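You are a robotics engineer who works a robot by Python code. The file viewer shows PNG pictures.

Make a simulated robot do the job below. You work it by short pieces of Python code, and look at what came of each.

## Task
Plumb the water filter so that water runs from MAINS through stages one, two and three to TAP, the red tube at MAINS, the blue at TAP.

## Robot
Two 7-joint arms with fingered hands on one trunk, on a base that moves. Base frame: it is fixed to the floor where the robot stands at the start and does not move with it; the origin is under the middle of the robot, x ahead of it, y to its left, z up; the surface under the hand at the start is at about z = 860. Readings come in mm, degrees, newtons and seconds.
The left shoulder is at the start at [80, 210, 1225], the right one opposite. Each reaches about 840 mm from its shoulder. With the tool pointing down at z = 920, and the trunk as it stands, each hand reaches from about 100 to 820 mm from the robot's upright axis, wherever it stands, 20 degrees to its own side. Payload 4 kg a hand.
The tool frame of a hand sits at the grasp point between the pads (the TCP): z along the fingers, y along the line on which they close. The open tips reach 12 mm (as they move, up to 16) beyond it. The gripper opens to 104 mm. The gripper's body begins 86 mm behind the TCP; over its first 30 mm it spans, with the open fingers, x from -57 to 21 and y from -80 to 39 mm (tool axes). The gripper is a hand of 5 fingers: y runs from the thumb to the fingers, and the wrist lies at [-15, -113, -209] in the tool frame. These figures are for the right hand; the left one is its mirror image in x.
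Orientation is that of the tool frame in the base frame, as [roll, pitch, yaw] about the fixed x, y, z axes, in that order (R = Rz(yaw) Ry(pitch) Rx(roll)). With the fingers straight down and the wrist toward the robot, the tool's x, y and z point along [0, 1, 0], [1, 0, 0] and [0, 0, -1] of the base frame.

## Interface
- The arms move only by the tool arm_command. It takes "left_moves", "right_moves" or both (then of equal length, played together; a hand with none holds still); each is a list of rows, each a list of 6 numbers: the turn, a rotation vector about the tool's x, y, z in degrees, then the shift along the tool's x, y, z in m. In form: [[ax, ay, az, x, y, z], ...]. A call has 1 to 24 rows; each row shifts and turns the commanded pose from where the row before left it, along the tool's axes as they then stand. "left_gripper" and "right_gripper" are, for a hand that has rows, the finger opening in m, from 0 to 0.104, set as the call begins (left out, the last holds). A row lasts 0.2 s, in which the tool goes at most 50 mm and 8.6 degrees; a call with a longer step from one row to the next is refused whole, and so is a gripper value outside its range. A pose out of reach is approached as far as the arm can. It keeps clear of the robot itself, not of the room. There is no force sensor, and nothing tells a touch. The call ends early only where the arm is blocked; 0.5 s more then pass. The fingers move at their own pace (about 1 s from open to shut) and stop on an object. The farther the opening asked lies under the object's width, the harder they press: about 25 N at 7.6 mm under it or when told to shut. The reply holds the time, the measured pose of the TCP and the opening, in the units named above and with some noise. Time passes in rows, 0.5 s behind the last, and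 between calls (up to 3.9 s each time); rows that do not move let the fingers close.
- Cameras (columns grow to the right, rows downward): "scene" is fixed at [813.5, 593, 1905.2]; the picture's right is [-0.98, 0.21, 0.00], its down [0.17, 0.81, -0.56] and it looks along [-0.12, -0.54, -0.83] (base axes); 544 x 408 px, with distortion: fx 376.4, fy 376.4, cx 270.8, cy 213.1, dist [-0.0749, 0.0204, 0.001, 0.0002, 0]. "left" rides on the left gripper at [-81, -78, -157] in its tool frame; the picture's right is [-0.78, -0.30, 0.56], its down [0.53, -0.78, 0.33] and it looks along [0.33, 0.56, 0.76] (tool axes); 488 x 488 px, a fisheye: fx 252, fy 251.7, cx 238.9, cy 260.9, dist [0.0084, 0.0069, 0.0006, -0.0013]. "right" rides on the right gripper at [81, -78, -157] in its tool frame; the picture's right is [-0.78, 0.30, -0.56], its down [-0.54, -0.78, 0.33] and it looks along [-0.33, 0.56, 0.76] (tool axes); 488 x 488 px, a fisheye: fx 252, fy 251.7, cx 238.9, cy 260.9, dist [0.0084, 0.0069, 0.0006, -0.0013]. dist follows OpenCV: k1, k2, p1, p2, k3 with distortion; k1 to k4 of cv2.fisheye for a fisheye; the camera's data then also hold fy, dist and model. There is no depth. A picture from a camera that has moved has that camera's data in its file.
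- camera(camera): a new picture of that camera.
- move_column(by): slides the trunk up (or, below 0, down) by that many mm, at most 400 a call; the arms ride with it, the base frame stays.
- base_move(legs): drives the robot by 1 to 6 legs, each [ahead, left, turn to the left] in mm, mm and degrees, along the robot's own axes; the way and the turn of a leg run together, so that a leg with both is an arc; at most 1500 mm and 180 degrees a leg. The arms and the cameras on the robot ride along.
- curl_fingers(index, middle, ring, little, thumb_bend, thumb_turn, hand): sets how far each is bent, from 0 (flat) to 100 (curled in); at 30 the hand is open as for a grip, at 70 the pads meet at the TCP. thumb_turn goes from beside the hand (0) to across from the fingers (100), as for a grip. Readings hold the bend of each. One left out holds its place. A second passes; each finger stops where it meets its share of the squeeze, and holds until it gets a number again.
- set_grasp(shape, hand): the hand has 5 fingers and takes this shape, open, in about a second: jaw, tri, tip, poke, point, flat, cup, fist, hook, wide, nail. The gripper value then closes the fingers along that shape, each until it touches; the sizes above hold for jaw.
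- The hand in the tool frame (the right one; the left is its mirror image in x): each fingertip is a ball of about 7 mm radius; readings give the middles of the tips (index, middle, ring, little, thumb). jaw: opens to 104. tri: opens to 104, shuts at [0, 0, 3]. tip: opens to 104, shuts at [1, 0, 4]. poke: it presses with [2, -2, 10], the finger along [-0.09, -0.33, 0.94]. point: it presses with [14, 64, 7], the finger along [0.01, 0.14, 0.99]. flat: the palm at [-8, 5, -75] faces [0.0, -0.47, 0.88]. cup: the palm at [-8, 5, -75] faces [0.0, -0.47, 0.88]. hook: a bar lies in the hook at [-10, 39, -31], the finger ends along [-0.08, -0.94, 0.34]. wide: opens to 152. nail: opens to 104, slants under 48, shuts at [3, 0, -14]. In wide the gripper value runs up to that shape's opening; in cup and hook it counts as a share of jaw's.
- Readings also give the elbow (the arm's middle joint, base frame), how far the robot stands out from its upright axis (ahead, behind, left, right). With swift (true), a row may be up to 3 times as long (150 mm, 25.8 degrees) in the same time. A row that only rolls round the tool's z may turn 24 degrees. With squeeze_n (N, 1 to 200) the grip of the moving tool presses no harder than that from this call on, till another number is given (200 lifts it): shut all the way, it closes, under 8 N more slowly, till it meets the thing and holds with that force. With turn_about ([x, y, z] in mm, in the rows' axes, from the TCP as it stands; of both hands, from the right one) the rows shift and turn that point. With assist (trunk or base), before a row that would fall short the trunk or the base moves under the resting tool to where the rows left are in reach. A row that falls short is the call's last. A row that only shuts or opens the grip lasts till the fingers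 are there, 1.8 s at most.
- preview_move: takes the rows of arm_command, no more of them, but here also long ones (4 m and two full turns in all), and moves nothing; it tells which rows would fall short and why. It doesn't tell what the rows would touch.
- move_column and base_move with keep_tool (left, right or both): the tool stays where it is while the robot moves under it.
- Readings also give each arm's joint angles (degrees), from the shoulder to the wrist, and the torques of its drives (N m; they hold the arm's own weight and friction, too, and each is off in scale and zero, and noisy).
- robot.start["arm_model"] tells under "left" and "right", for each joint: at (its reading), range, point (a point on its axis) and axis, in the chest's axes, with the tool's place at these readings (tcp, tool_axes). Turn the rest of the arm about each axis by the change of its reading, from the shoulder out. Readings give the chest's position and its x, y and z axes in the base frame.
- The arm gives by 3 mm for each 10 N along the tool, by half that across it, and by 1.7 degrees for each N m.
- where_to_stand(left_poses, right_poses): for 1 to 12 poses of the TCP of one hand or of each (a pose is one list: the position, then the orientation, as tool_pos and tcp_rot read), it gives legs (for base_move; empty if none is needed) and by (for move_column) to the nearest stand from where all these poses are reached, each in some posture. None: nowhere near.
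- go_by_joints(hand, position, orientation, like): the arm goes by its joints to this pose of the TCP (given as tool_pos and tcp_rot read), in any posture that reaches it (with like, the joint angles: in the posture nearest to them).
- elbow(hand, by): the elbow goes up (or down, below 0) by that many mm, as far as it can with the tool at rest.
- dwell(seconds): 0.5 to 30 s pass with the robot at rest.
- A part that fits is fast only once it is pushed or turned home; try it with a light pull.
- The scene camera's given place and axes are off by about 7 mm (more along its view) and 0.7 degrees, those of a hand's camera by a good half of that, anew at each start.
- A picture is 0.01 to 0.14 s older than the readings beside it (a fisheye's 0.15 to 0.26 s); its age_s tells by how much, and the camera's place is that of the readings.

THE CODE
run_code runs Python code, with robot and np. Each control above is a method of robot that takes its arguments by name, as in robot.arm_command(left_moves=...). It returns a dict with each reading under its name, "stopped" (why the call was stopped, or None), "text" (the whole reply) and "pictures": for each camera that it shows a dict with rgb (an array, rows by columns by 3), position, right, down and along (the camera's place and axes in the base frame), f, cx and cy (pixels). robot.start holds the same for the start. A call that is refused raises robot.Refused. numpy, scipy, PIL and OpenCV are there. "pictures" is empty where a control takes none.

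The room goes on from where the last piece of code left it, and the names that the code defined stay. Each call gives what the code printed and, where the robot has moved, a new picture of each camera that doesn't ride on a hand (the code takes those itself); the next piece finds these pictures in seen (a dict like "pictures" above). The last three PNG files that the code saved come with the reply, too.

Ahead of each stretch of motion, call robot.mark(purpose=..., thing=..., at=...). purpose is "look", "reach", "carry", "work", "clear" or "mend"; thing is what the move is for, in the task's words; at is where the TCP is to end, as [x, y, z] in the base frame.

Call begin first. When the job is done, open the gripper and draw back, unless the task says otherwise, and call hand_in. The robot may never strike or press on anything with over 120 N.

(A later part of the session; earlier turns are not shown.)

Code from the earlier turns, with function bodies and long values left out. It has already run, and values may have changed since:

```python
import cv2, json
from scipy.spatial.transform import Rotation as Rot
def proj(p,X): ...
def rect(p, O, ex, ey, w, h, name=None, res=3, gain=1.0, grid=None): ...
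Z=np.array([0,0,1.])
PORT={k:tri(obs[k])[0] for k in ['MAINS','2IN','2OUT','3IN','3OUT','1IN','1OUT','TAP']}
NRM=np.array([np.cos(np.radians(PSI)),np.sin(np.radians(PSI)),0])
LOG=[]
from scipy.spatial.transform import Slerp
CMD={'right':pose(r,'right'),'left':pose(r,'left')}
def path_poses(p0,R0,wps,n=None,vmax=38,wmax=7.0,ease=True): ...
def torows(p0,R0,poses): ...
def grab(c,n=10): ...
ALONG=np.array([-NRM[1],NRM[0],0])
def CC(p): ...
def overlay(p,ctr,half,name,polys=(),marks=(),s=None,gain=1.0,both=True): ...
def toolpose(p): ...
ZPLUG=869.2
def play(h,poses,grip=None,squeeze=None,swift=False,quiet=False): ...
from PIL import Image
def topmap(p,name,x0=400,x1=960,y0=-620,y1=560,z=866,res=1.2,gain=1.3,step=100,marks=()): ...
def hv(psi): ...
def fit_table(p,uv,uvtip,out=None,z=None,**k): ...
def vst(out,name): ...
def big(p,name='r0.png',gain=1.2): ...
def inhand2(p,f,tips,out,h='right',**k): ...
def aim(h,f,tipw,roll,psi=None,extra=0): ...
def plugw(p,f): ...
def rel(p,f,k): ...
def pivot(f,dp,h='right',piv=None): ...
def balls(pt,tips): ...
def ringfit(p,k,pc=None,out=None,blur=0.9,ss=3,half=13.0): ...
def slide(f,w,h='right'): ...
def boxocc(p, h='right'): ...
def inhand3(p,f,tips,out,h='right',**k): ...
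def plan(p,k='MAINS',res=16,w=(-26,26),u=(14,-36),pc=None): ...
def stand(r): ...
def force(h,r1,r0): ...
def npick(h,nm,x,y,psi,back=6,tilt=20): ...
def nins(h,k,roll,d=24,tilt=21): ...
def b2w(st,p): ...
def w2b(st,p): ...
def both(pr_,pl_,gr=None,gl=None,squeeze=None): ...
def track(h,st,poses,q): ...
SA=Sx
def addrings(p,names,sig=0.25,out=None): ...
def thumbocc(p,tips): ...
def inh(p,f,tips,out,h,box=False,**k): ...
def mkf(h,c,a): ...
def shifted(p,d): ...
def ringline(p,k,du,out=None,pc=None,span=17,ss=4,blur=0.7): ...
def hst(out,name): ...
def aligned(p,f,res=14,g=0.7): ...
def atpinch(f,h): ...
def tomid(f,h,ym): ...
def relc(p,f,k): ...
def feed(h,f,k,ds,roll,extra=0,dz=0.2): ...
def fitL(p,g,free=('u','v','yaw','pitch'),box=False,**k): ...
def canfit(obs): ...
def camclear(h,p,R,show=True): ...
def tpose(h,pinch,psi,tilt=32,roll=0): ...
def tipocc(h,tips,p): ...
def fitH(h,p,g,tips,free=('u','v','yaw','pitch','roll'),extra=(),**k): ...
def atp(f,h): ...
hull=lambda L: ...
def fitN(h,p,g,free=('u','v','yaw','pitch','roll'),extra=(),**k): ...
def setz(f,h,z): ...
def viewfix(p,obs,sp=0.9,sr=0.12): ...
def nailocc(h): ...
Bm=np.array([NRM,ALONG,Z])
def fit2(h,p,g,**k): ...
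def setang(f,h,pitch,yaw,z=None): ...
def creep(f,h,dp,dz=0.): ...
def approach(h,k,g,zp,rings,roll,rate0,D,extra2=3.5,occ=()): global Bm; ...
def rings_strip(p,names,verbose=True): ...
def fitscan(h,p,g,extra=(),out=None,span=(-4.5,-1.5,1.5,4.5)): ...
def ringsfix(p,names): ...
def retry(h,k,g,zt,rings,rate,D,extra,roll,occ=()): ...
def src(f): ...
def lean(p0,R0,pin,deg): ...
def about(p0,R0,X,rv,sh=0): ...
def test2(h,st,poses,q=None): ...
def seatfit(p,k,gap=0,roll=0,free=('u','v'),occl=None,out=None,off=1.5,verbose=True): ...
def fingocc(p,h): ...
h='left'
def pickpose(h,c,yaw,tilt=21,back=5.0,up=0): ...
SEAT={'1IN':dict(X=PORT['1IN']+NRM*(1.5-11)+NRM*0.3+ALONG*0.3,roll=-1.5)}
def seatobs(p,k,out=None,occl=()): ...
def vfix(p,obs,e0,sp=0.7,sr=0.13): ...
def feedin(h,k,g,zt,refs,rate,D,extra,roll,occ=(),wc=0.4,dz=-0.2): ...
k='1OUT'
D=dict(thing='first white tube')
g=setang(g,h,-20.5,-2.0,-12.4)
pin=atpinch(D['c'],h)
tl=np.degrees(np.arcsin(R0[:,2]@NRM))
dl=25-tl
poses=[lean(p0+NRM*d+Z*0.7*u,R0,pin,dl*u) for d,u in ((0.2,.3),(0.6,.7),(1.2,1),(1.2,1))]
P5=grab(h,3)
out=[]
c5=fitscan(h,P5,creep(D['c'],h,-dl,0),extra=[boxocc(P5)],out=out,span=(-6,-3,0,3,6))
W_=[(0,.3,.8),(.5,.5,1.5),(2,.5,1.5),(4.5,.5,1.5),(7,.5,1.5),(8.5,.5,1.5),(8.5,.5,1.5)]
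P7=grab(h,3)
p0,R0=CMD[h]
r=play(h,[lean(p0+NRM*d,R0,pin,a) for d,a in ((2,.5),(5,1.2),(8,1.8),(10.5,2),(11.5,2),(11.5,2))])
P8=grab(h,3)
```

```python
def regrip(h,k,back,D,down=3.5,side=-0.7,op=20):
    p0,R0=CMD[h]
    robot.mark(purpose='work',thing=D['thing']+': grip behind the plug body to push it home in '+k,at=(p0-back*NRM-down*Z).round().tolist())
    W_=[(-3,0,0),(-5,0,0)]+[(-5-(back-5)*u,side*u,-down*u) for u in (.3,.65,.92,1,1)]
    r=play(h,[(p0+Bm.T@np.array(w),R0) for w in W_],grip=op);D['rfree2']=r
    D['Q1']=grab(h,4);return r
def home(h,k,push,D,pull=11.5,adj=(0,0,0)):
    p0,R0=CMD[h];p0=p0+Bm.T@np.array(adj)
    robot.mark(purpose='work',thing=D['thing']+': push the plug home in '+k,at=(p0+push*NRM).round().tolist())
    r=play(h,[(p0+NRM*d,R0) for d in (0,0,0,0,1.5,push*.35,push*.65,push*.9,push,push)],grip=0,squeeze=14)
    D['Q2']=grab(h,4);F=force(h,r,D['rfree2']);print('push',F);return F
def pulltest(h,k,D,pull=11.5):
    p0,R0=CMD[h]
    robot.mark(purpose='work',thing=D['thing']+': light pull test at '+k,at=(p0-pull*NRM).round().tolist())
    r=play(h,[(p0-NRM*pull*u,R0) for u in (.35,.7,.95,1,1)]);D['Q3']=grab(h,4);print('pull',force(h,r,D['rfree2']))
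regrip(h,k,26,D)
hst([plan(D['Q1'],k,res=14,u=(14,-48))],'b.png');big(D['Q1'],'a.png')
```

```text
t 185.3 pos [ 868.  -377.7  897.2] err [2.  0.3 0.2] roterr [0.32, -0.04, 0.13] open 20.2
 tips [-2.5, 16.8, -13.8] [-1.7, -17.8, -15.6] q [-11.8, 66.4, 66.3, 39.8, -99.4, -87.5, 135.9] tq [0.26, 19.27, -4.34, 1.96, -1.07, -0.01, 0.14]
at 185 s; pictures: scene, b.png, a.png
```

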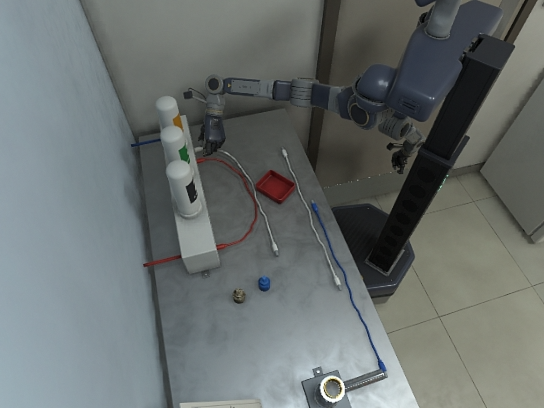

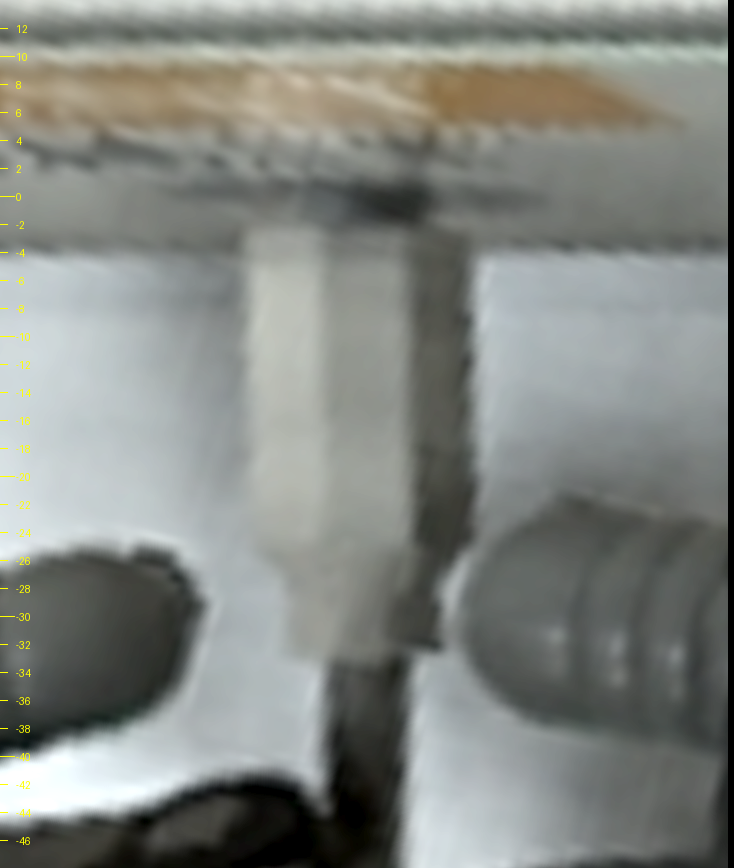

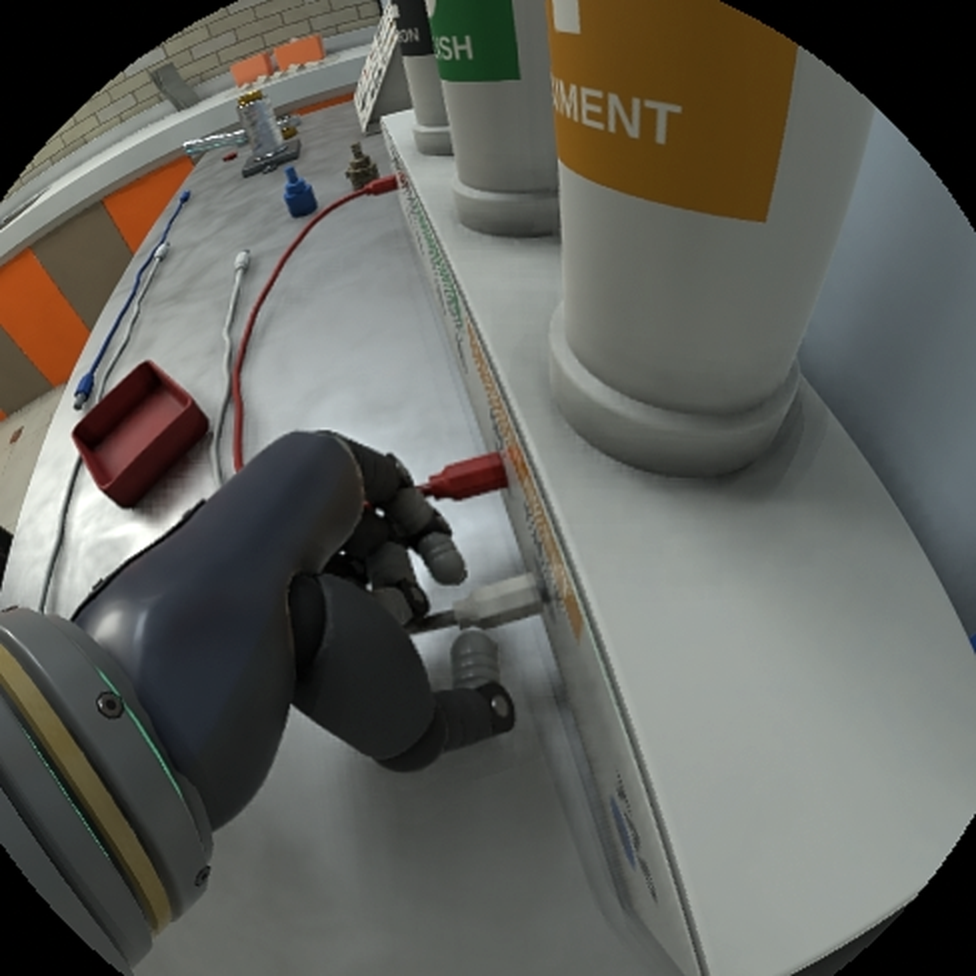

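```python
F=home(h,k,11,D,adj=(-0.5,-0.7,0))
pulltest(h,k,D)
hst([plan(D[q],k,res=14,u=(14,-48)) for q in ('Q2','Q3')],'b.png')
```

```text
t 188.2 pos [ 867.3 -378.2  897.2] err [-9.3 -0.4  0.2] roterr [0.25, 0.35, 0.13] open 3.9
 tips [-4.1, 8.5, -14.0] [1.6, -9.6, -16.6] q [-10.3, 66.7, 65.8, 37.3, -99.2, -87.9, 136.9] tq [2.7, 26.38, -11.62, 3.7, -3.6, 6.07, 0.49]
push [25.  -8.3  5.8]
t 189.3 pos [ 864.5 -379.8  895.9] err [-0.6 -1.1 -1.1] roterr [0.21, 0.04, -0.01] open 3.2
 tips [-3.6, 6.5, -14.1] [-0.1, -10.9, -15.8] q [-12.3, 66.4, 67.6, 39.8, -100.4, -87.0, 136.4] tq [0.42, 21.67, -6.44, 2.1, -1.49, 1.07, 0.08]
pull [ 3.5 -2.5  2.7]
at 189 s; pictures: scene, b.png
```

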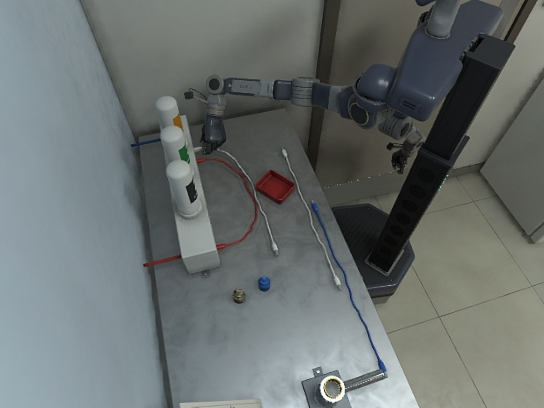

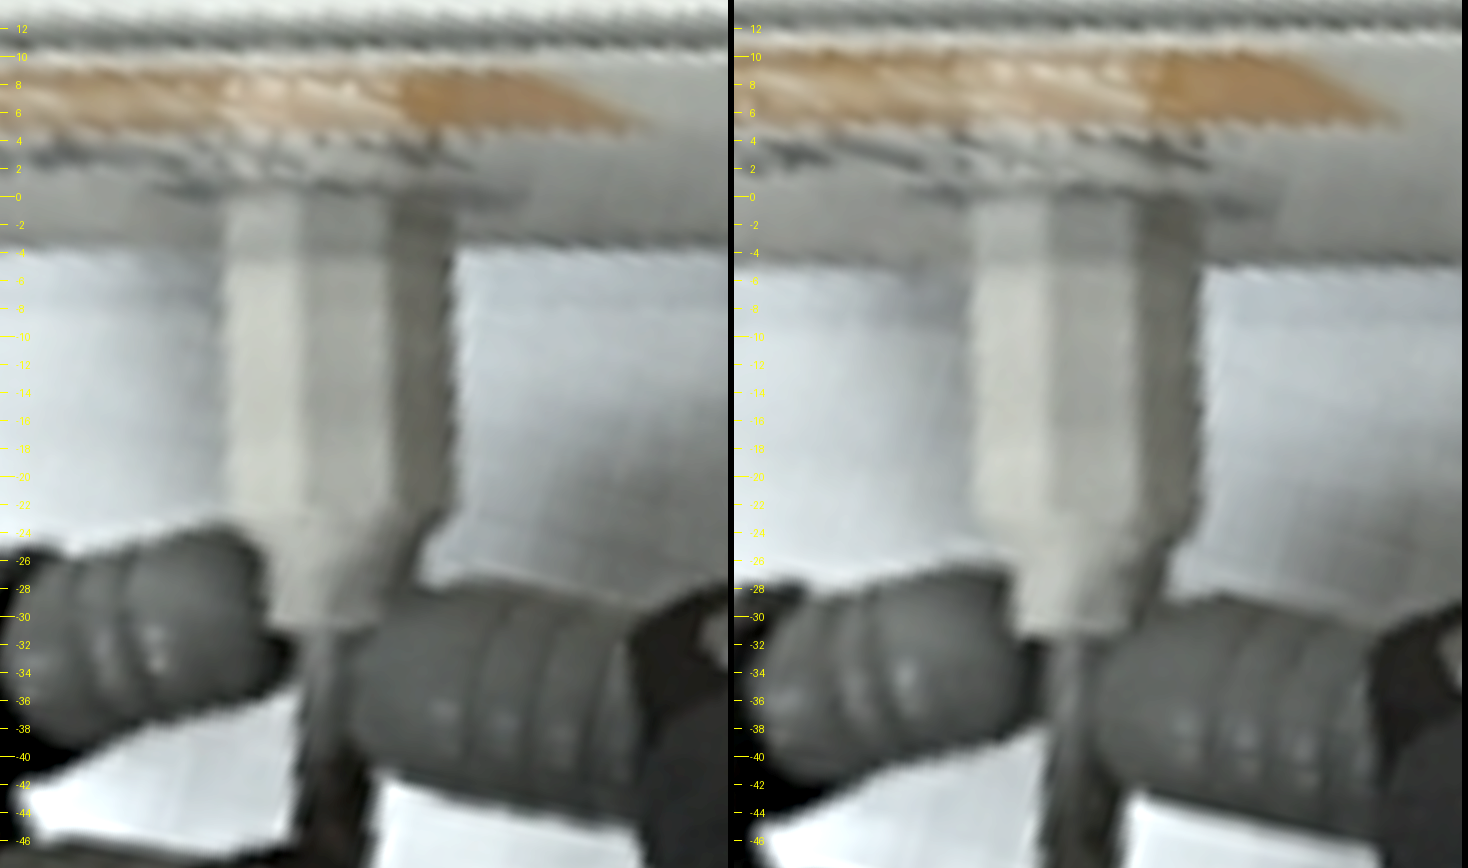

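```python
p0,R0=CMD[h]
r=play(h,[(p0-NRM*d,R0) for d in (2,4,4)]);D['Q3']=grab(h,4);print('pull',force(h,r,D['rfree2']))
S0=grab('scene',8)
hst([plan(D['Q3'],k,res=14,u=(14,-48))],'b.png');topmap(S0,'a.png')
```

```text
t 190.1 pos [ 862.5 -380.2  895.5] err [ 1.4 -1.2 -1.5] roterr [0.21, 0.04, -0.01] open 2.3
 tips [-4.0, 5.7, -14.0] [-1.3, -10.2, -15.2] q [-12.9, 66.1, 67.7, 40.7, -100.2, -87.1, 136.1] tq [-0.89, 20.3, -5.35, 2.37, -0.9, -0.22, 0.0]
pull [-2.4 -1.2  2.7]
at 190 s; pictures: scene, b.png, a.png
```

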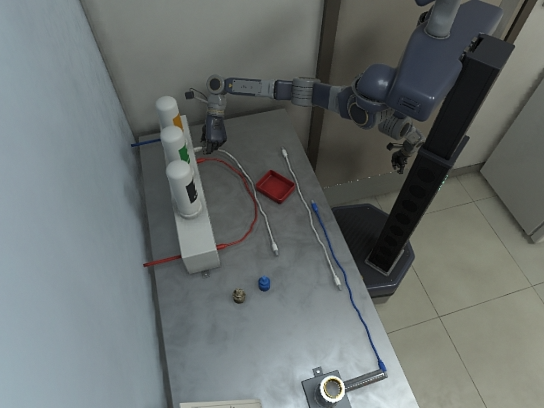

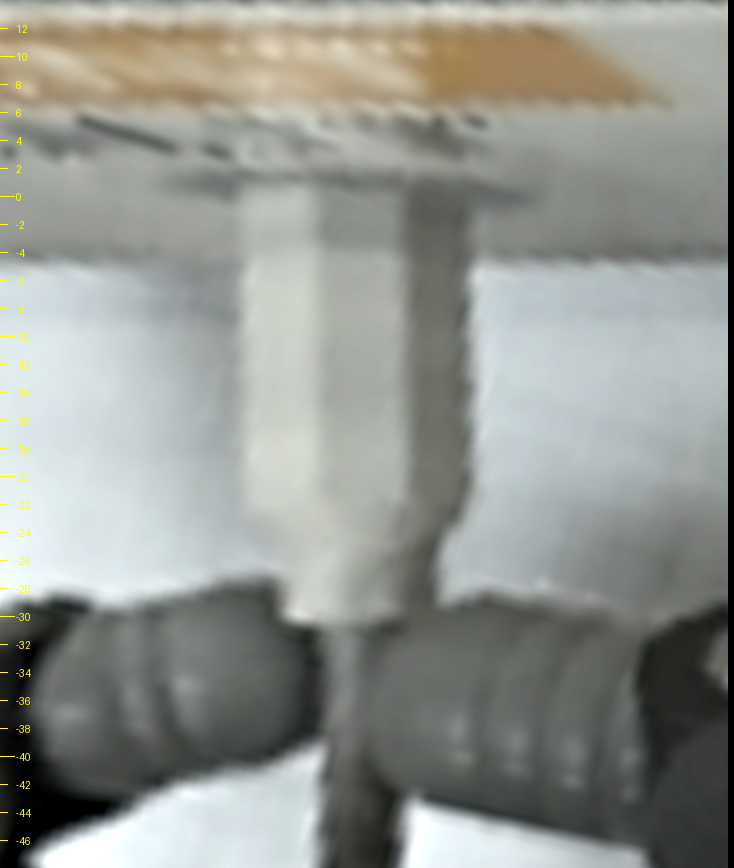

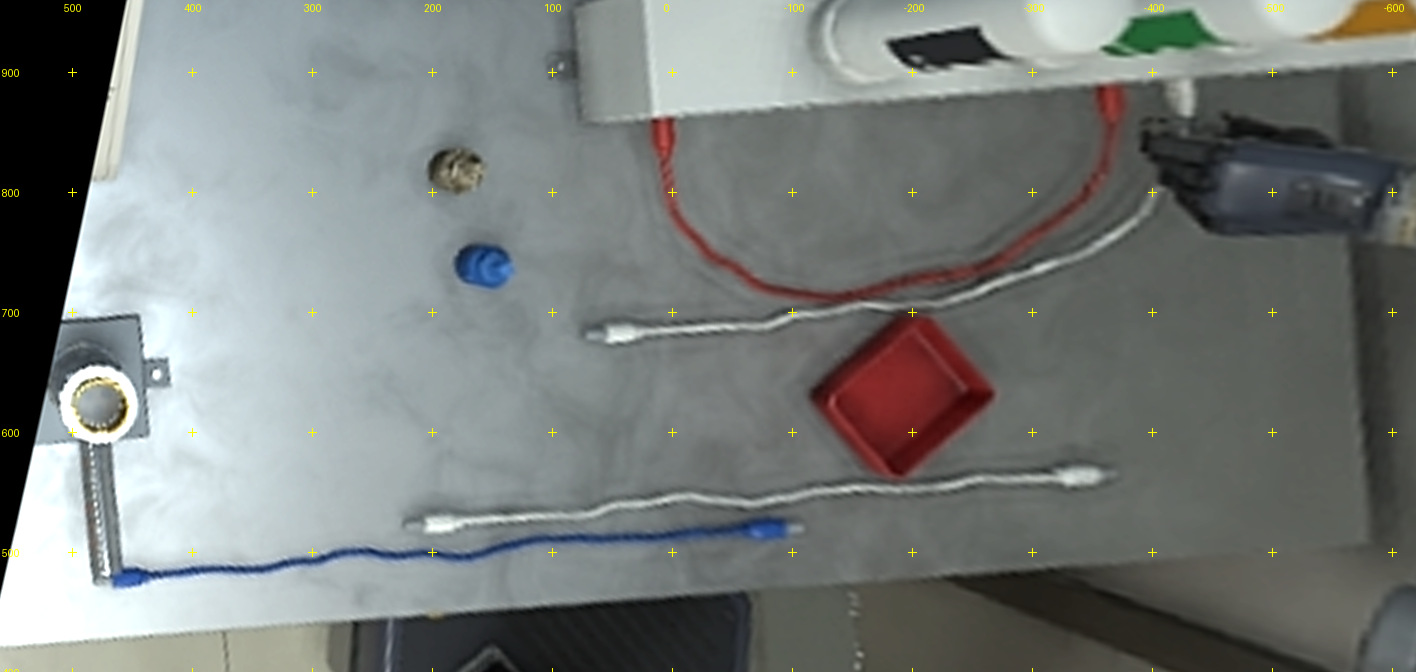

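```python
St=dict(robot.start['pictures']['scene']);St['cam']='scene'
def traymap(p,z=885):
    return rect(CC(p),[800,-40,z],[0,-1,0],[-1,0,0],280,280,res=2.5,gain=1.5)
def trayfit(p,z=880):
    im=rect(CC(p),[800,-40,z],[0,-1,0],[-1,0,0],280,280,res=2.5,gain=1.0).astype(float)
    m=((im[...,0]-im[...,1])>0.33*im[...,0]).astype(np.uint8);m=cv2.morphologyEx(m,cv2.MORPH_OPEN,np.ones((37,37),np.uint8)) if False else cv2.morphologyEx(m,cv2.MORPH_OPEN,cv2.getStructuringElement(cv2.MORPH_ELLIPSE,(41,41)))
    cs,_=cv2.findContours(m,cv2.RETR_EXTERNAL,cv2.CHAIN_APPROX_NONE);c=max(cs,key=cv2.contourArea);(u,v),(a,b),an=cv2.minAreaRect(c)
    return np.array([800-v/2.5,-40-u/2.5]),round(a/2.5),round(b/2.5),round(an,1)
for nm,p in (('start',St),('SA',SA),('now',S0)): print(nm,trayfit(p))
hst([traymap(St),traymap(S0)],'a.png')
```

```text
start (array([ 657.8, -179.9]), 105, 121, 46.3)
SA (array([ 657.8, -179.8]), 105, 120, 45.5)
now (array([ 633.1, -181.2]), 105, 122, 49.2)
at 190 s; pictures: a.png
```

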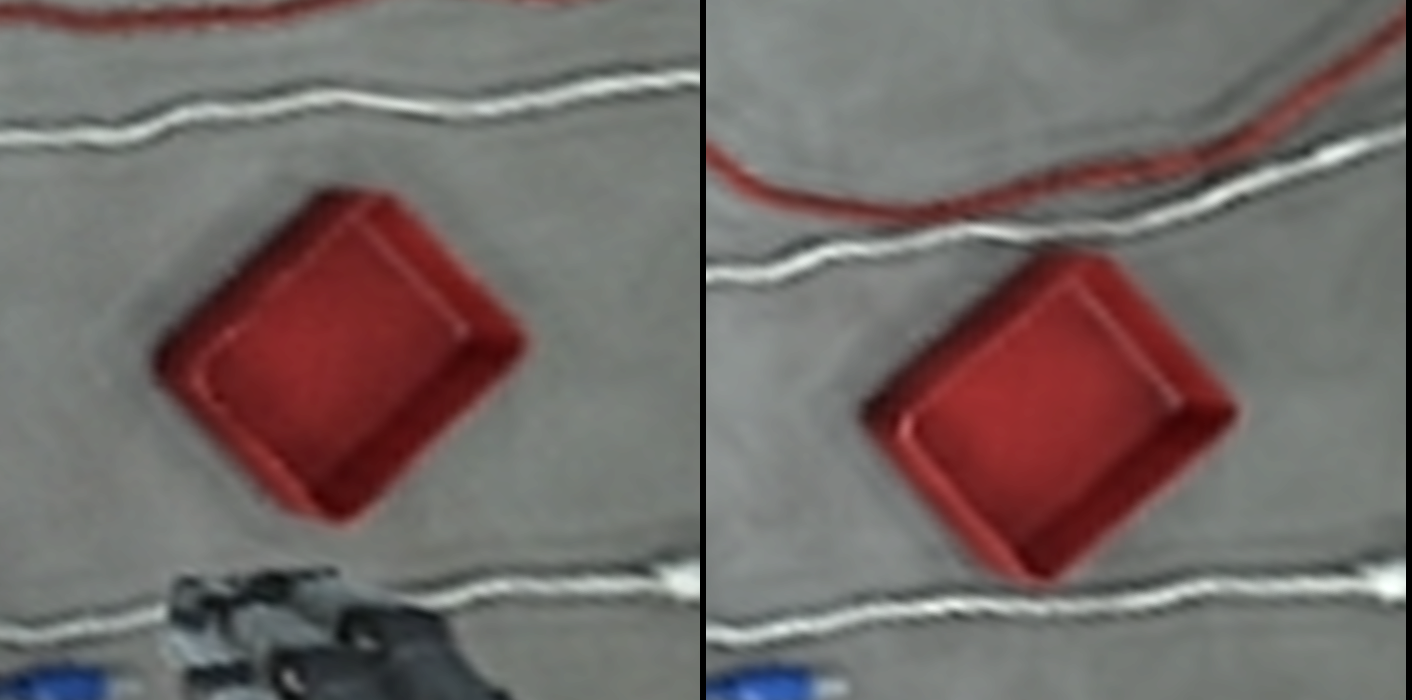

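```python
SEAT['1OUT']=dict(X=PORT['1OUT']-NRM*11+ALONG*0.3,roll=-17)
pcS=CC(S0)
overlay(S0,proj(pcS,np.array([566,-335,ZPLUG])),14,'a.png',marks=[proj(pcS,np.array([566,-335,ZPLUG])),proj(pcS,np.array([566,-335,ZPLUG])+26*hv(-88))],s=16,gain=1.3)
cW=np.array([566,-335,ZPLUG]);yW=-88
p0,R0=CMD[h]
hov=pickpose(h,cW,yW,up=45);tg=pickpose(h,cW,yW)
up=(p0+np.array([-25,0,50]),Rot.from_rotvec(Z*np.radians(-6)).as_matrix()@R0)
pp=path_poses(p0,R0,[up,hov])
print(len(pp));pv=robot.preview_move(left_moves=torows(p0,R0,pp+[tg]));print(pv['text'][:900])
st=(164.9,-219.2,-48.9)
for tz in (1225,1330,1400):
    print(tz);q=track(h,st+(tz,),pp[2:]+[tg],np.array(LOG[-1]['left_joint angles']))
print(robot.where_to_stand(left_poses=[list(tg[0])+list(Rot.from_matrix(tg[1]).as_euler('xyz',degrees=True))])['text'])
```

```text
17
every row is in reach
left fingertips at the last pose, as now bent (base frame): [[573.0, -333.0, 873.0], [563.0, -305.0, 909.0], [562.0, -287.0, 911.0], [559.0, -275.0, 911.0], [556.0, -330.0, 874.0]]
1225
0 [ 827. -379.  947.] e 0 [-25.  65.  68.  62. -99. -85. 118.] elb [ 431. -402. 1093.] wr [ 718. -481. 1133.]
3 [ 773. -376.  946.] e 0 [-43.  57.  73.  86. -89. -75.  93.] elb [ 349. -387. 1058.] wr [ 636. -440. 1131.]
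6 [ 716. -368.  942.] e 0 [-59.  49.  81. 106. -74. -70.  70.] elb [ 286. -346. 1027.] wr [ 566. -386. 1127.]
9 [ 656. -356.  932.] e 0 [-79.  40.  95. 122. -54. -69.  50.] elb [ 238. -279.  997.] wr [ 509. -327. 1118.]
12 [ 590. -339.  912.] e 0 [-99.  48. 121. 133. -32. -59.  21.] elb [ 172. -246. 1031.] wr [ 464. -267. 1101.]
15 [ 567. -333.  858.] e 0 [-97.  57. 138. 129. -10. -45.  -5.] elb [ 152. -274. 1076.] wr [ 450. -248. 1048.]
1330
0 [ 827. -379.  947.] e 0 [-22.  57.  71.  51. -95. -78. 130.] elb [ 437. -377. 1160.] wr [ 718. -481. 1133.]
3 [ 773. -376.  946.] e 0 [-43.  46.  77.  76. -83. -69. 106.] elb [ 350. -350. 1119.] wr [ 636. -440. 1131.]
6 [ 716. -368.  942.] e 0 [-65.  34.  88.  95. -65. -64.  86.] elb [ 288. -282. 1081.] wr [ 566. -386. 1127.]
9 [ 656. -356.  932.] e 0 [-93.  34. 116. 109. -49. -53.  63.] elb [ 226. -232. 1087.] wr [ 509. -327. 1118.]
12 [ 590. -339.  912.] e 0 [-103.   47.  139.  117.  -20.  -39.   19.] elb [ 167. -236. 1136.] wr [ 464. -267. 1101.]
15 [ 567. -333.  858.] e 16 [-98.  50. 147. 110.   6. -31. -14.] elb [ 167. -260. 1150.] wr [ 451. -255. 1051.]
1400
0 [ 827. -379.  947.] e 0 [-16.  53.  70.  38. -96. -73. 141.] elb [ 456. -359. 1213.] wr [ 718. -481. 1133.]
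3 [ 773. -376.  946.] e 0 [-40.  40.  77.  66. -82. -64. 116.] elb [ 359. -329. 1169.] wr [ 636. -440. 1131.]
6 [ 716. -368.  942.] e 0 [-67.  26.  89.  85. -63. -60.  98.] elb [ 299. -250. 1132.] wr [ 566. -386. 1127.]
9 [ 656. -356.  932.] e 0 [-95.  32. 123.  98. -51. -42.  71.] elb [ 229. -225. 1152.] wr [ 509. -327. 1118.]
12 [ 590. -339.  912.] e 0 [-105.   42.  144.  104.  -16.  -28.   22.] elb [ 179. -219. 1186.] wr [ 464. -267. 1101.]
13 [ 575. -335.  906.] e 14 [-106.   44.  147.  105.   -4.  -28.    5.] elb [ 172. -223. 1195.] wr [ 454. -261. 1098.]
14 [ 567. -333.  903.] e 30 [-103.   46.  147.  105.    5.  -28.   -8.] elb [ 170. -235. 1203.] wr [ 451. -262. 1099.]
15 [ 567. -333.  858.] e 44 [-101.   42.  147.   95.   14.  -22.  -16.] elb [ 183. -236. 1190.] wr [ 451. -269. 1057.]
legs: []
by: 100.0
at 190 s; pictures: scene, a.png
```

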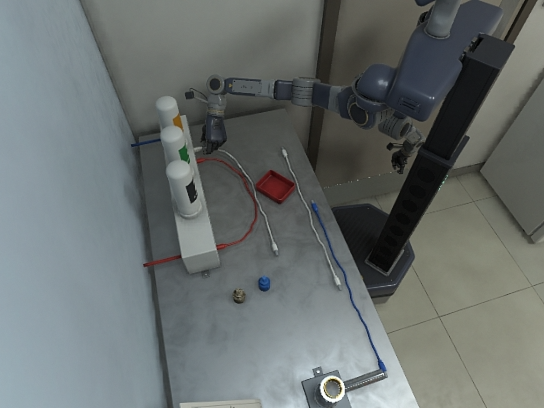

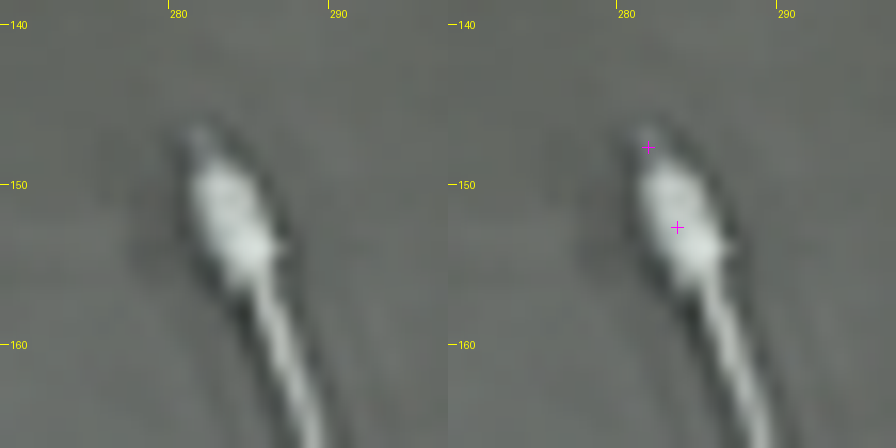

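```python
k='3IN'
gp0=setang(g,h,-15,-3,-11.8)
end=aim(h,gp0,PORT[k]-18*NRM,2,extra=5)
sl=Slerp([0,1],Rot.from_matrix([tg[1],end[1]]))
w1=(np.array([590,-330,1010.]),sl(0.2).as_matrix());w2=(np.array([740,-250,1030.]),sl(0.7).as_matrix())
pv=robot.preview_move(left_moves=torows(p0,R0,[up,pp[6],pp[10],hov,tg,w1,w2,end,(end[0]+30*NRM,end[1])]));print(pv['text'][:900])
print(pv.keys())
```

```text
every row is in reach
left fingertips at the last pose, as now bent (base frame): [[859.0, -183.0, 911.0], [833.0, -194.0, 949.0], [816.0, -198.0, 951.0], [803.0, -201.0, 951.0], [858.0, -201.0, 913.0]]
dict_keys(['stopped', 'text', 'every row is in reach', 'left fingertips at the last pose, as now bent (base frame)', 'pictures'])
at 190 s; pictures: scene
```

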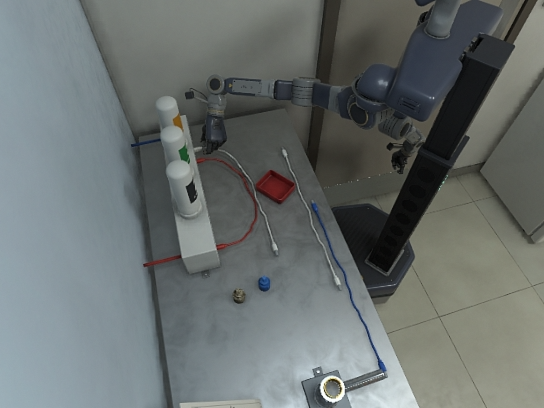

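```python
def hoverpose(h,c,yaw,up=45,tilt=21):
    p,R=pickpose(h,c,yaw,tilt=tilt,up=up);return p-R[:,1]*0.33*up,R
hov=hoverpose(h,cW,yW)
rel_=[(p0+NRM*1,R0),(p0+NRM*1,R0),(p0+Z*8,R0)]
pp=path_poses(*rel_[-1],[up,hov])
robot.mark(purpose='clear',thing='first white tube: let go of the seated plug',at=up[0].round().tolist())
r=play(h,rel_+pp[:0],grip=22,quiet=True) if False else None
robot.mark(purpose='reach',thing='second white tube: its right plug',at=hov[0].round().tolist())
r=play(h,rel_+pp+[pp[-1]],grip=22);print(r['left_elbow'],r['chest position'])
H1=grab(h,6);print(toolpose(H1)[0]-CMD[h][0])
pc=CC(H1);out=[]
cH,yH=fit_table(H1,proj(pc,cW),proj(pc,cW+26*hv(yW)),out=out,occl=fingocc(H1,h));print(cH,yH)
big(H1,'a.png');Image.fromarray(out[0]).save('b.png')
```

```text
t 195.9 pos [ 549.8 -334.9  904.2] err [-1.9 -1.6  1.4] roterr [0.2, -0.09, 0.04] open 23.0
 tips [-2.8, 18.4, -13.9] [-1.6, -19.1, -14.5] q [-71.7, -35.8, 38.4, 137.3, -17.0, -90.7, 97.6] tq [0.06, -2.8, 2.91, 3.52, -0.87, 0.76, 0.02]
[462.2, 28.6, 988.3] [170.4, -215.8, 1224.2]
[ 0.  -0.5 -0.3]
 fit {'u': (0.94, 0.08), 'v': (-2.43, 0.06), 'yaw': (-86.05, 0.22)} rms 3.17 it 9 c [ 568.3 -335.9  870.1]
[ 568.7 -335.8  869.2] -86.05017193576772
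at 196 s; pictures: scene, a.png, b.png
```

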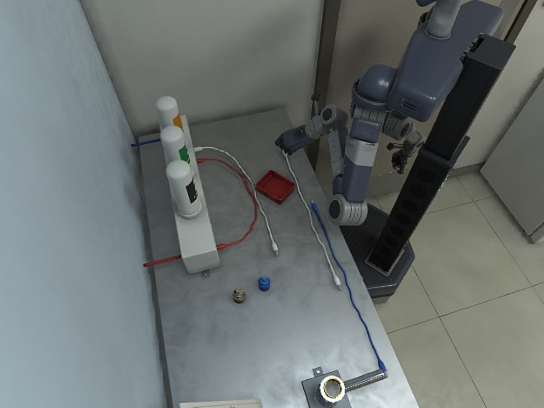

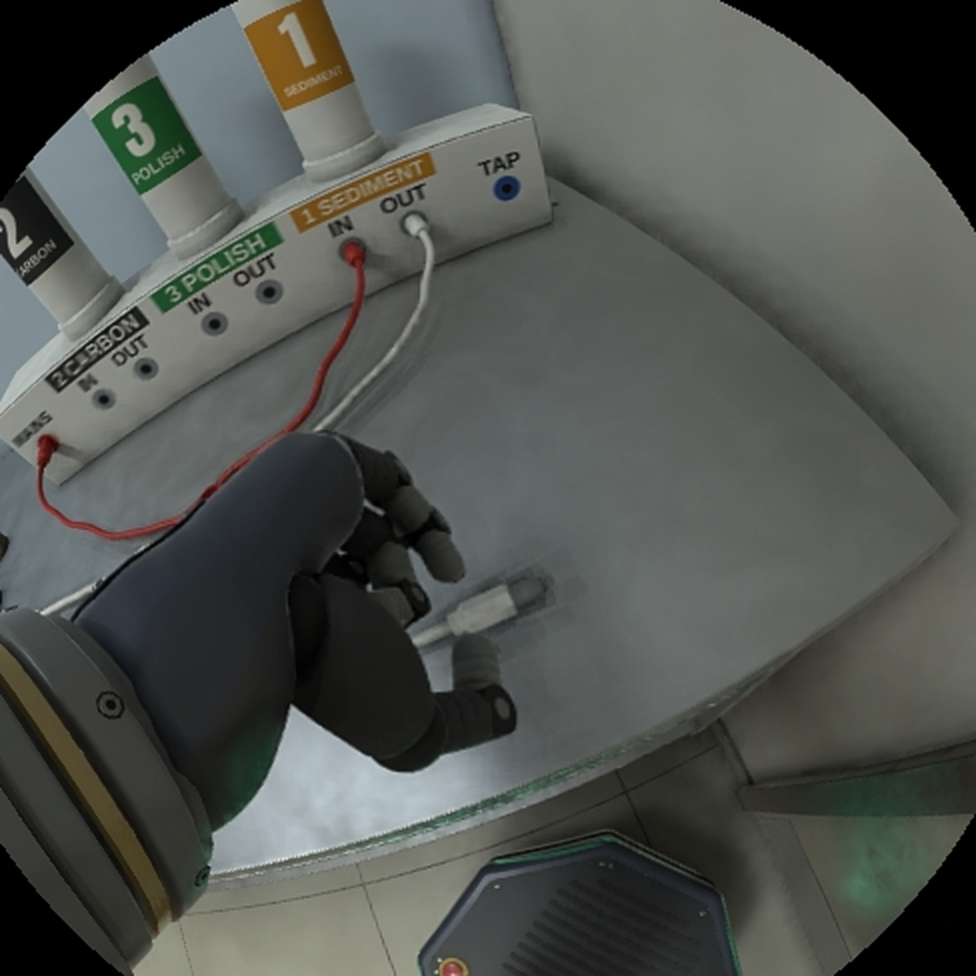

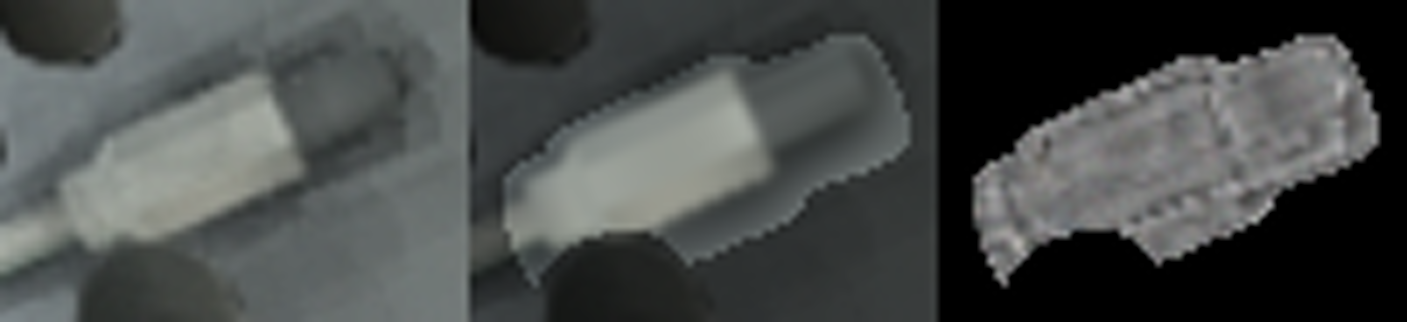

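```python
cW,yW=cH,yH
p0,R0=CMD[h];tg=pickpose(h,cW,yW,back=5.0)
sl=Slerp([0,1],Rot.from_matrix([tg[1],end[1]]))
w0=(tg[0]+Z*17,tg[1]);w1=(np.array([600,-325,990.]),sl(0.25).as_matrix());w2=(np.array([745,-235,1000.]),sl(0.75).as_matrix())
pp=path_poses(*w0,[w1,w2,end]);print(len(pp))
q0=np.array(LOG[-1]['left_joint angles'])
for tz in (1225,1310):
    print(tz);q=track(h,st+(tz,),[tg]+pp,q0)
```

```text
16
1225
0 [ 569. -334.  858.] e 0 [-67. -38.  36. 129. -17. -80. 101.] elb [451.  44. 998.] wr [ 450. -253. 1048.]
3 [ 585. -330.  962.] e 0 [ -63.   -5.   49.  138.  -31. -107.   73.] elb [376. -95. 927.] wr [ 451. -279. 1153.]
6 [ 626. -312.  994.] e 0 [ -59.   22.   56.  132.  -57. -106.   60.] elb [ 327. -230.  943.] wr [ 484. -311. 1186.]
9 [ 693. -268.  999.] e 0 [-47.  40.  64. 121. -71. -95.  59.] elb [ 339. -322.  990.] wr [ 561. -315. 1192.]
12 [ 762. -226.  994.] e 0 [-30.  53.  66. 105. -82. -87.  71.] elb [ 402. -372. 1039.] wr [ 656. -313. 1188.]
15 [ 823. -194.  909.] e 0 [-16.  54.  72.  82. -86. -81.  95.] elb [ 458. -362. 1043.] wr [ 747. -308. 1105.]
16 [ 831. -190.  896.] e 0 [-14.  54.  72.  78. -87. -80.  98.] elb [ 467. -359. 1044.] wr [ 760. -306. 1092.]
1310
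0 [ 569. -334.  858.] e 0 [-67. -38.  28. 113. -24. -67. 113.] elb [ 454.   46. 1085.] wr [ 450. -253. 1048.]
3 [ 585. -330.  962.] e 0 [-60. -25.  36. 128. -24. -92.  99.] elb [ 410.   -2. 1044.] wr [ 451. -279. 1153.]
6 [ 626. -312.  994.] e 0 [ -53.   -6.   42.  125.  -36. -104.   91.] elb [ 371.  -93. 1013.] wr [ 484. -311. 1186.]
9 [ 693. -268.  999.] e 0 [ -42.   11.   52.  116.  -48. -101.   85.] elb [ 359. -184. 1013.] wr [ 561. -315. 1192.]
12 [ 762. -226.  994.] e 0 [-27.  30.  58. 100. -63. -93.  86.] elb [ 393. -281. 1046.] wr [ 656. -313. 1188.]
15 [ 823. -194.  909.] e 0 [-11.  39.  62.  73. -71. -82. 107.] elb [ 449. -304. 1071.] wr [ 747. -308. 1105.]
16 [ 831. -190.  896.] e 0 [ -9.  40.  62.  68. -73. -80. 110.] elb [ 459. -305. 1075.] wr [ 760. -306. 1092.]
at 196 s; pictures: none, as the robot has not moved
```

```python
r=robot.move_column(by=190,keep_tool='left');LOG.append(r);print(r['t'],r['stopped'],r['left_tool_pos'],r['left_tcp_rot'],r['left_joint angles'],r['left_elbow'],r['chest position'],r['right_tool_pos'])
H2=grab(h,6);print(toolpose(H2)[0]-CMD[h][0],np.degrees(Rot.from_matrix(toolpose(H2)[1]@CMD[h][1].T).as_rotvec()).round(2).tolist())
ob=[(q,ringfit(H2,q),0.3) for q in ('TAP','3OUT','3IN','2OUT','2IN')]
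viewfix(H2,ob,sp=1.0,sr=0.15);print(toolpose(H2)[0]-CMD[h][0])
pc=CC(H2);out=[]
cH,yH=fit_table(H2,proj(pc,cW),proj(pc,cW+26*hv(yW)),out=out,occl=fingocc(H2,h));print(cH,yH)
Image.fromarray(out[0]).save('b.png')
```

```text
199.3 None [551.0, -335.1, 901.8] [179.9, 20.8, 92.0] [-70.7, -36.4, 22.6, 102.2, -31.5, -62.9, 124.7] [470.9, 32.8, 1185.0] [169.6, -215.0, 1414.4] [-16.5, -420.5, 709.5]
[ 0.  -2.5 -1.2] [0.07, -0.17, -0.08]
 ring TAP px [0.44, -0.1] mm (in,left,up) [-0.24, -0.75, 0.02] view [0.89, -0.29, -0.35]
 ring 3OUT px [0.05, -0.56] mm (in,left,up) [0.4, -0.51, 0.74] view [0.91, 0.18, -0.36]
 ring 3IN px [-0.03, -0.18] mm (in,left,up) [0.14, -0.11, 0.27] view [0.89, 0.3, -0.35]
 ring 2OUT px [-0.01, -0.68] mm (in,left,up) [0.66, -0.57, 0.89] view [0.83, 0.44, -0.33]
 ring 2IN px [0.02, -0.67] mm (in,left,up) [0.73, -0.62, 0.81] view [0.79, 0.52, -0.31]
 view e [0.05, 0.1, -0.21, -0.09, 0.02, 0.1] res 1.0
[-0.  -2.6 -1.5]
 fit {'u': (1.44, 0.07), 'v': (0.57, 0.05), 'yaw': (-85.59, 0.16)} rms 3.36 it 9 c [ 568.3 -337.2  868.9]
[ 568.2 -337.3  869.2] -85.58805020764576
at 199 s; pictures: scene, b.png
```

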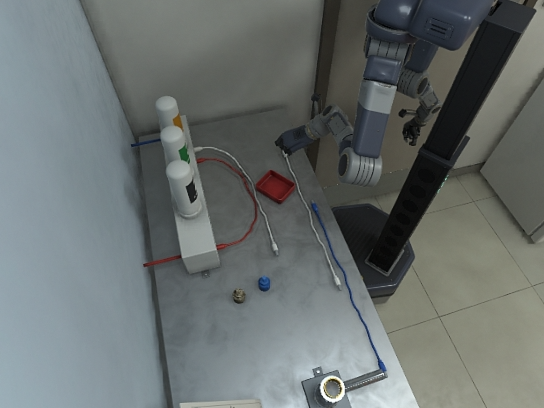

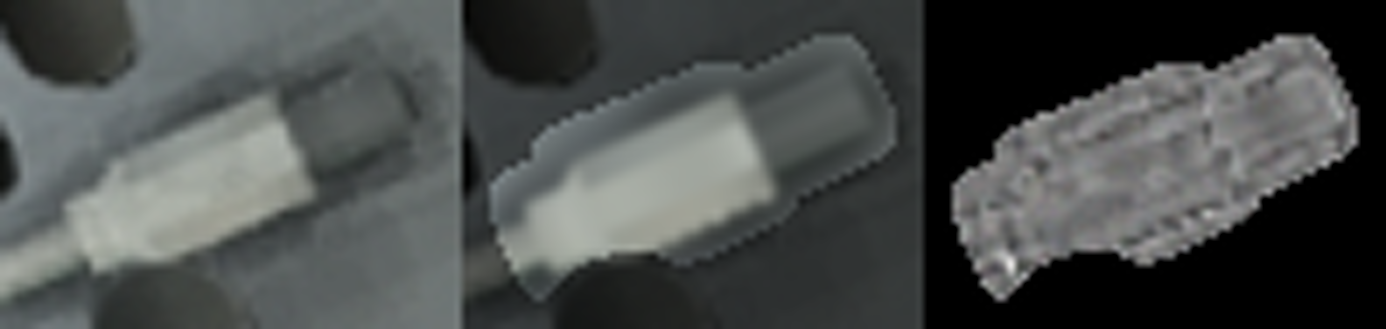

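```python
def descend(h,c,yaw,thing,tilt=24,back=4.5,up=0.0):
    tg=pickpose(h,c,yaw,tilt=tilt,back=back,up=up);p0,R0=CMD[h]
    robot.mark(purpose='reach',thing=thing,at=tg[0].round().tolist())
    sl=Slerp([0,1],Rot.from_matrix([R0,tg[1]]));poses=[]
    for u,v in ((.35,.12),(.8,.4),(1,.7),(1,.92),(1,1.0),(1,1.0)):
        poses.append((p0+(tg[0]-p0)*np.array([u,u,v]),sl(u).as_matrix()))
    return play(h,poses)
def lookpick(h,c,yaw,rings,D):
    G1=grab(h,6);out=[]
    ob=[(q,ringfit(G1,q),0.3) for q in rings]
    if ob: viewfix(G1,ob,sp=0.9,sr=0.15)
    t,R=toolpose(G1);print('tool-cmd',(t-CMD[h][0]).round(1));pc=CC(G1)
    c2,y2=fit_table(G1,proj(pc,c),proj(pc,c+26*hv(yaw)),out=out,occl=fingocc(G1,h))
    f=mkf(h,R.T@(c2-t),R.T@hv(y2));print('plug',c2,y2,'in tool',f[0],'pinch',atpinch(f,h),'yaw %.1f pitch %.1f'%(f[2]['yaw'],f[2]['pitch']))
    D['G1']=G1;D['o1']=out;return f
D=dict(thing='second white tube');CMD[h]=toolpose(H2);cW,yW=cH,yH
descend(h,cW,yW,'second white tube: its right plug')
f=lookpick(h,cW,yW,('TAP','3OUT','3IN','2OUT'),D)
Image.fromarray(D['o1'][0]).save('b.png')
```

```text
t 200.6 pos [ 569.6 -336.7  859.7] err [ 0.9 -0.5  1.8] roterr [0.11, -0.08, 0.03] open 23.0
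 tips [-2.8, 18.4, -13.9] [-1.6, -19.1, -14.5] q [-69.7, -33.7, 23.5, 91.3, -36.5, -54.5, 133.1] tq [0.6, -3.37, 2.71, 3.86, -0.85, -0.18, 0.01]
 ring TAP px [0.63, 1.22] mm (in,left,up) [-0.81, -0.41, -2.1] view [0.9, -0.32, -0.29]
 ring 3OUT px [0.46, 0.39] mm (in,left,up) [-0.2, -0.4, -0.89] view [0.94, 0.19, -0.3]
 ring 3IN px [0.33, 0.62] mm (in,left,up) [-0.35, -0.05, -1.15] view [0.91, 0.31, -0.29]
 ring 2OUT px [0.42, 0.11] mm (in,left,up) [0.06, -0.47, -0.62] view [0.85, 0.46, -0.27]
 view e [0.21, 0.12, 0.45, -0.14, -0.13, 0.08] res 0.9
tool-cmd [ 0.3 -0.2  1.5]
 fit {'u': (0.23, 0.05), 'v': (-0.08, 0.05), 'yaw': (-84.57, 0.21)} rms 3.63 it 9 c [ 568.3 -337.5  869.2]
plug [ 568.3 -337.5  869.2] -84.5657653062715 in tool [-4.9 -0.8 -8.5] pinch [-2.8 -0.8 -9.5] yaw 0.9 pitch -24.1
at 201 s; pictures: scene, b.png
```

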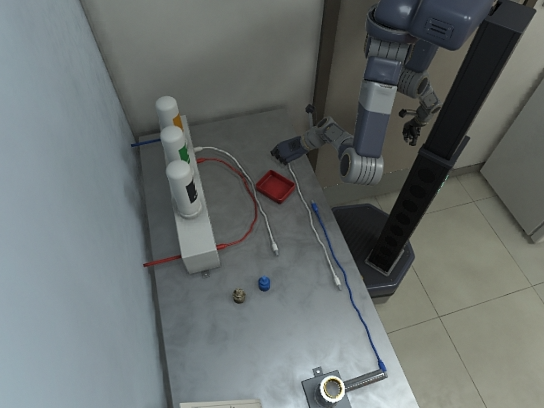

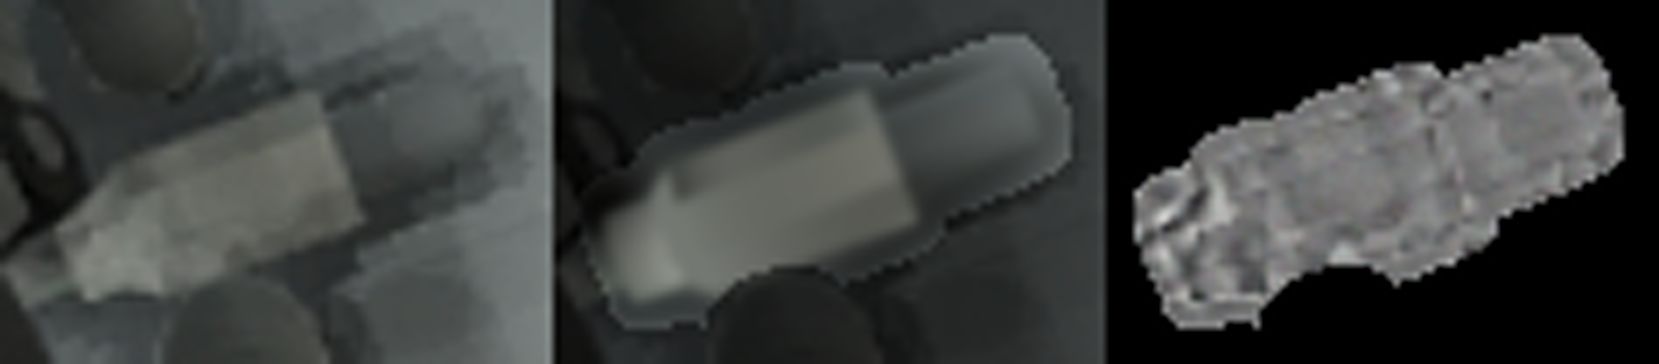

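```python
def closepick(h,f,yaw,D,rings,zgoal=-12.6,ahead=4.5):
    p0,R0=CMD[h];sg=1 if h=='right' else -1;r0=LOG[-1]
    pin=atpinch(f,h);dz=np.clip((zgoal-pin[2])*0.95,-3.5,0.5);db=np.clip(ahead-(f[0]-pin)@f[1][:,0]+dz*np.tan(np.radians(-f[2]['pitch'])),-4,4)
    dy=np.clip(pin[1]+0.9,-3,3)
    p1=p0-db*hv(yaw)+dz*Z+R0[:,1]*dy;R1=Rot.from_rotvec(Z*np.radians(0.6*f[2]['yaw'])).as_matrix()@R0;print('down %.1f back %.1f side %.1f'%(-dz,db,dy))
    r=play(h,[(p1,R1)]*6,grip=0,squeeze=5);print('force',force(h,r,r0))
    G2=grab(h,6);out=[];D['G2']=G2;D['o2']=out
    ob=[(q,ringfit(G2,q),0.3) for q in rings]
    if ob: viewfix(G2,ob,sp=0.9,sr=0.15)
    t,R=toolpose(G2);print('tool-cmd',(t-CMD[h][0]).round(1))
    g0=mkf(h,R1.T@(p0+R0@f[0]-p1),R1.T@R0@f[1][:,0]);best=None
    for ro in (-15,0,15):
        o_=[];g=fit2(h,G2,(g0[0],g0[1],dict(g0[2],roll=ro)),out=o_,free=('u','v','yaw','roll'))
        if best is None or g[2]['cost']<best[0][2]['cost']: best=(g,o_)
    g=best[0];out+=best[1]
    zt=min(np.arange(-16,-6,.1),key=lambda z:abs((t+R@setz(g,h,z)[0])[2]-ZPLUG));g=setz(g,h,zt);print('zt %.1f'%zt,'c',g[0],'pinch',atpinch(g,h),'yaw %.1f'%g[2]['yaw'])
    return g,zt
g,zt=closepick(h,f,yW,D,('TAP','3OUT','3IN','2OUT'))
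Image.fromarray(D['o2'][0]).save('b.png')
```

```text
down 3.0 back 0.8 side 0.1
t 202.2 pos [ 567.7 -336.5  857.4] err [-1.  -1.1  2.5] roterr [0.2, 0.02, 0.25] open 10.6
 tips [-2.8, 11.4, -12.8] [-2.7, -14.2, -14.9] q [-69.4, -33.0, 23.3, 90.6, -36.8, -54.7, 133.5] tq [0.41, -2.6, 2.54, 4.0, -0.92, -0.01, 0.06]
force [ 0.2 -1.2 -0.5]
 ring TAP px [-0.82, 0.03] mm (in,left,up) [0.46, 1.2, 0.12] view [0.91, -0.32, -0.28]
 ring 3OUT px [-0.91, -0.54] mm (in,left,up) [0.25, 0.92, 1.43] view [0.94, 0.19, -0.29]
 ring 3IN px [-1.0, -0.26] mm (in,left,up) [-0.03, 1.19, 1.25] view [0.91, 0.31, -0.28]
 ring 2OUT px [-0.85, -0.72] mm (in,left,up) [0.24, 0.61, 1.89] view [0.85, 0.46, -0.26]
 view e [-0.31, -0.43, -0.26, -0.21, 0.06, -0.03] res 0.7
tool-cmd [ 0.3 -0.8  1.4]
 fit {'u': (-0.02, 0.06), 'v': (0.02, 0.07), 'yaw': (-1.58, 0.25), 'roll': (-26.04, 0.85)} rms 3.25 it 5 c [ -7.   -1.4 -10.5]
 fit {'u': (0.04, 0.06), 'v': (0.05, 0.06), 'yaw': (-1.38, 0.26), 'roll': (-26.04, 0.82)} rms 3.25 it 5 c [ -7.   -1.4 -10.5]
 fit {'u': (-0.06, 0.06), 'v': (-0.01, 0.07), 'yaw': (-1.58, 0.22), 'roll': (18.45, 0.85)} rms 3.24 it 5 c [ -7.1  -1.4 -10.5]
zt -12.9 c [ -7.2  -1.6 -10.9] pinch [ -2.8  -1.5 -12.9] yaw -1.6
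at 202 s; pictures: scene, b.png
```

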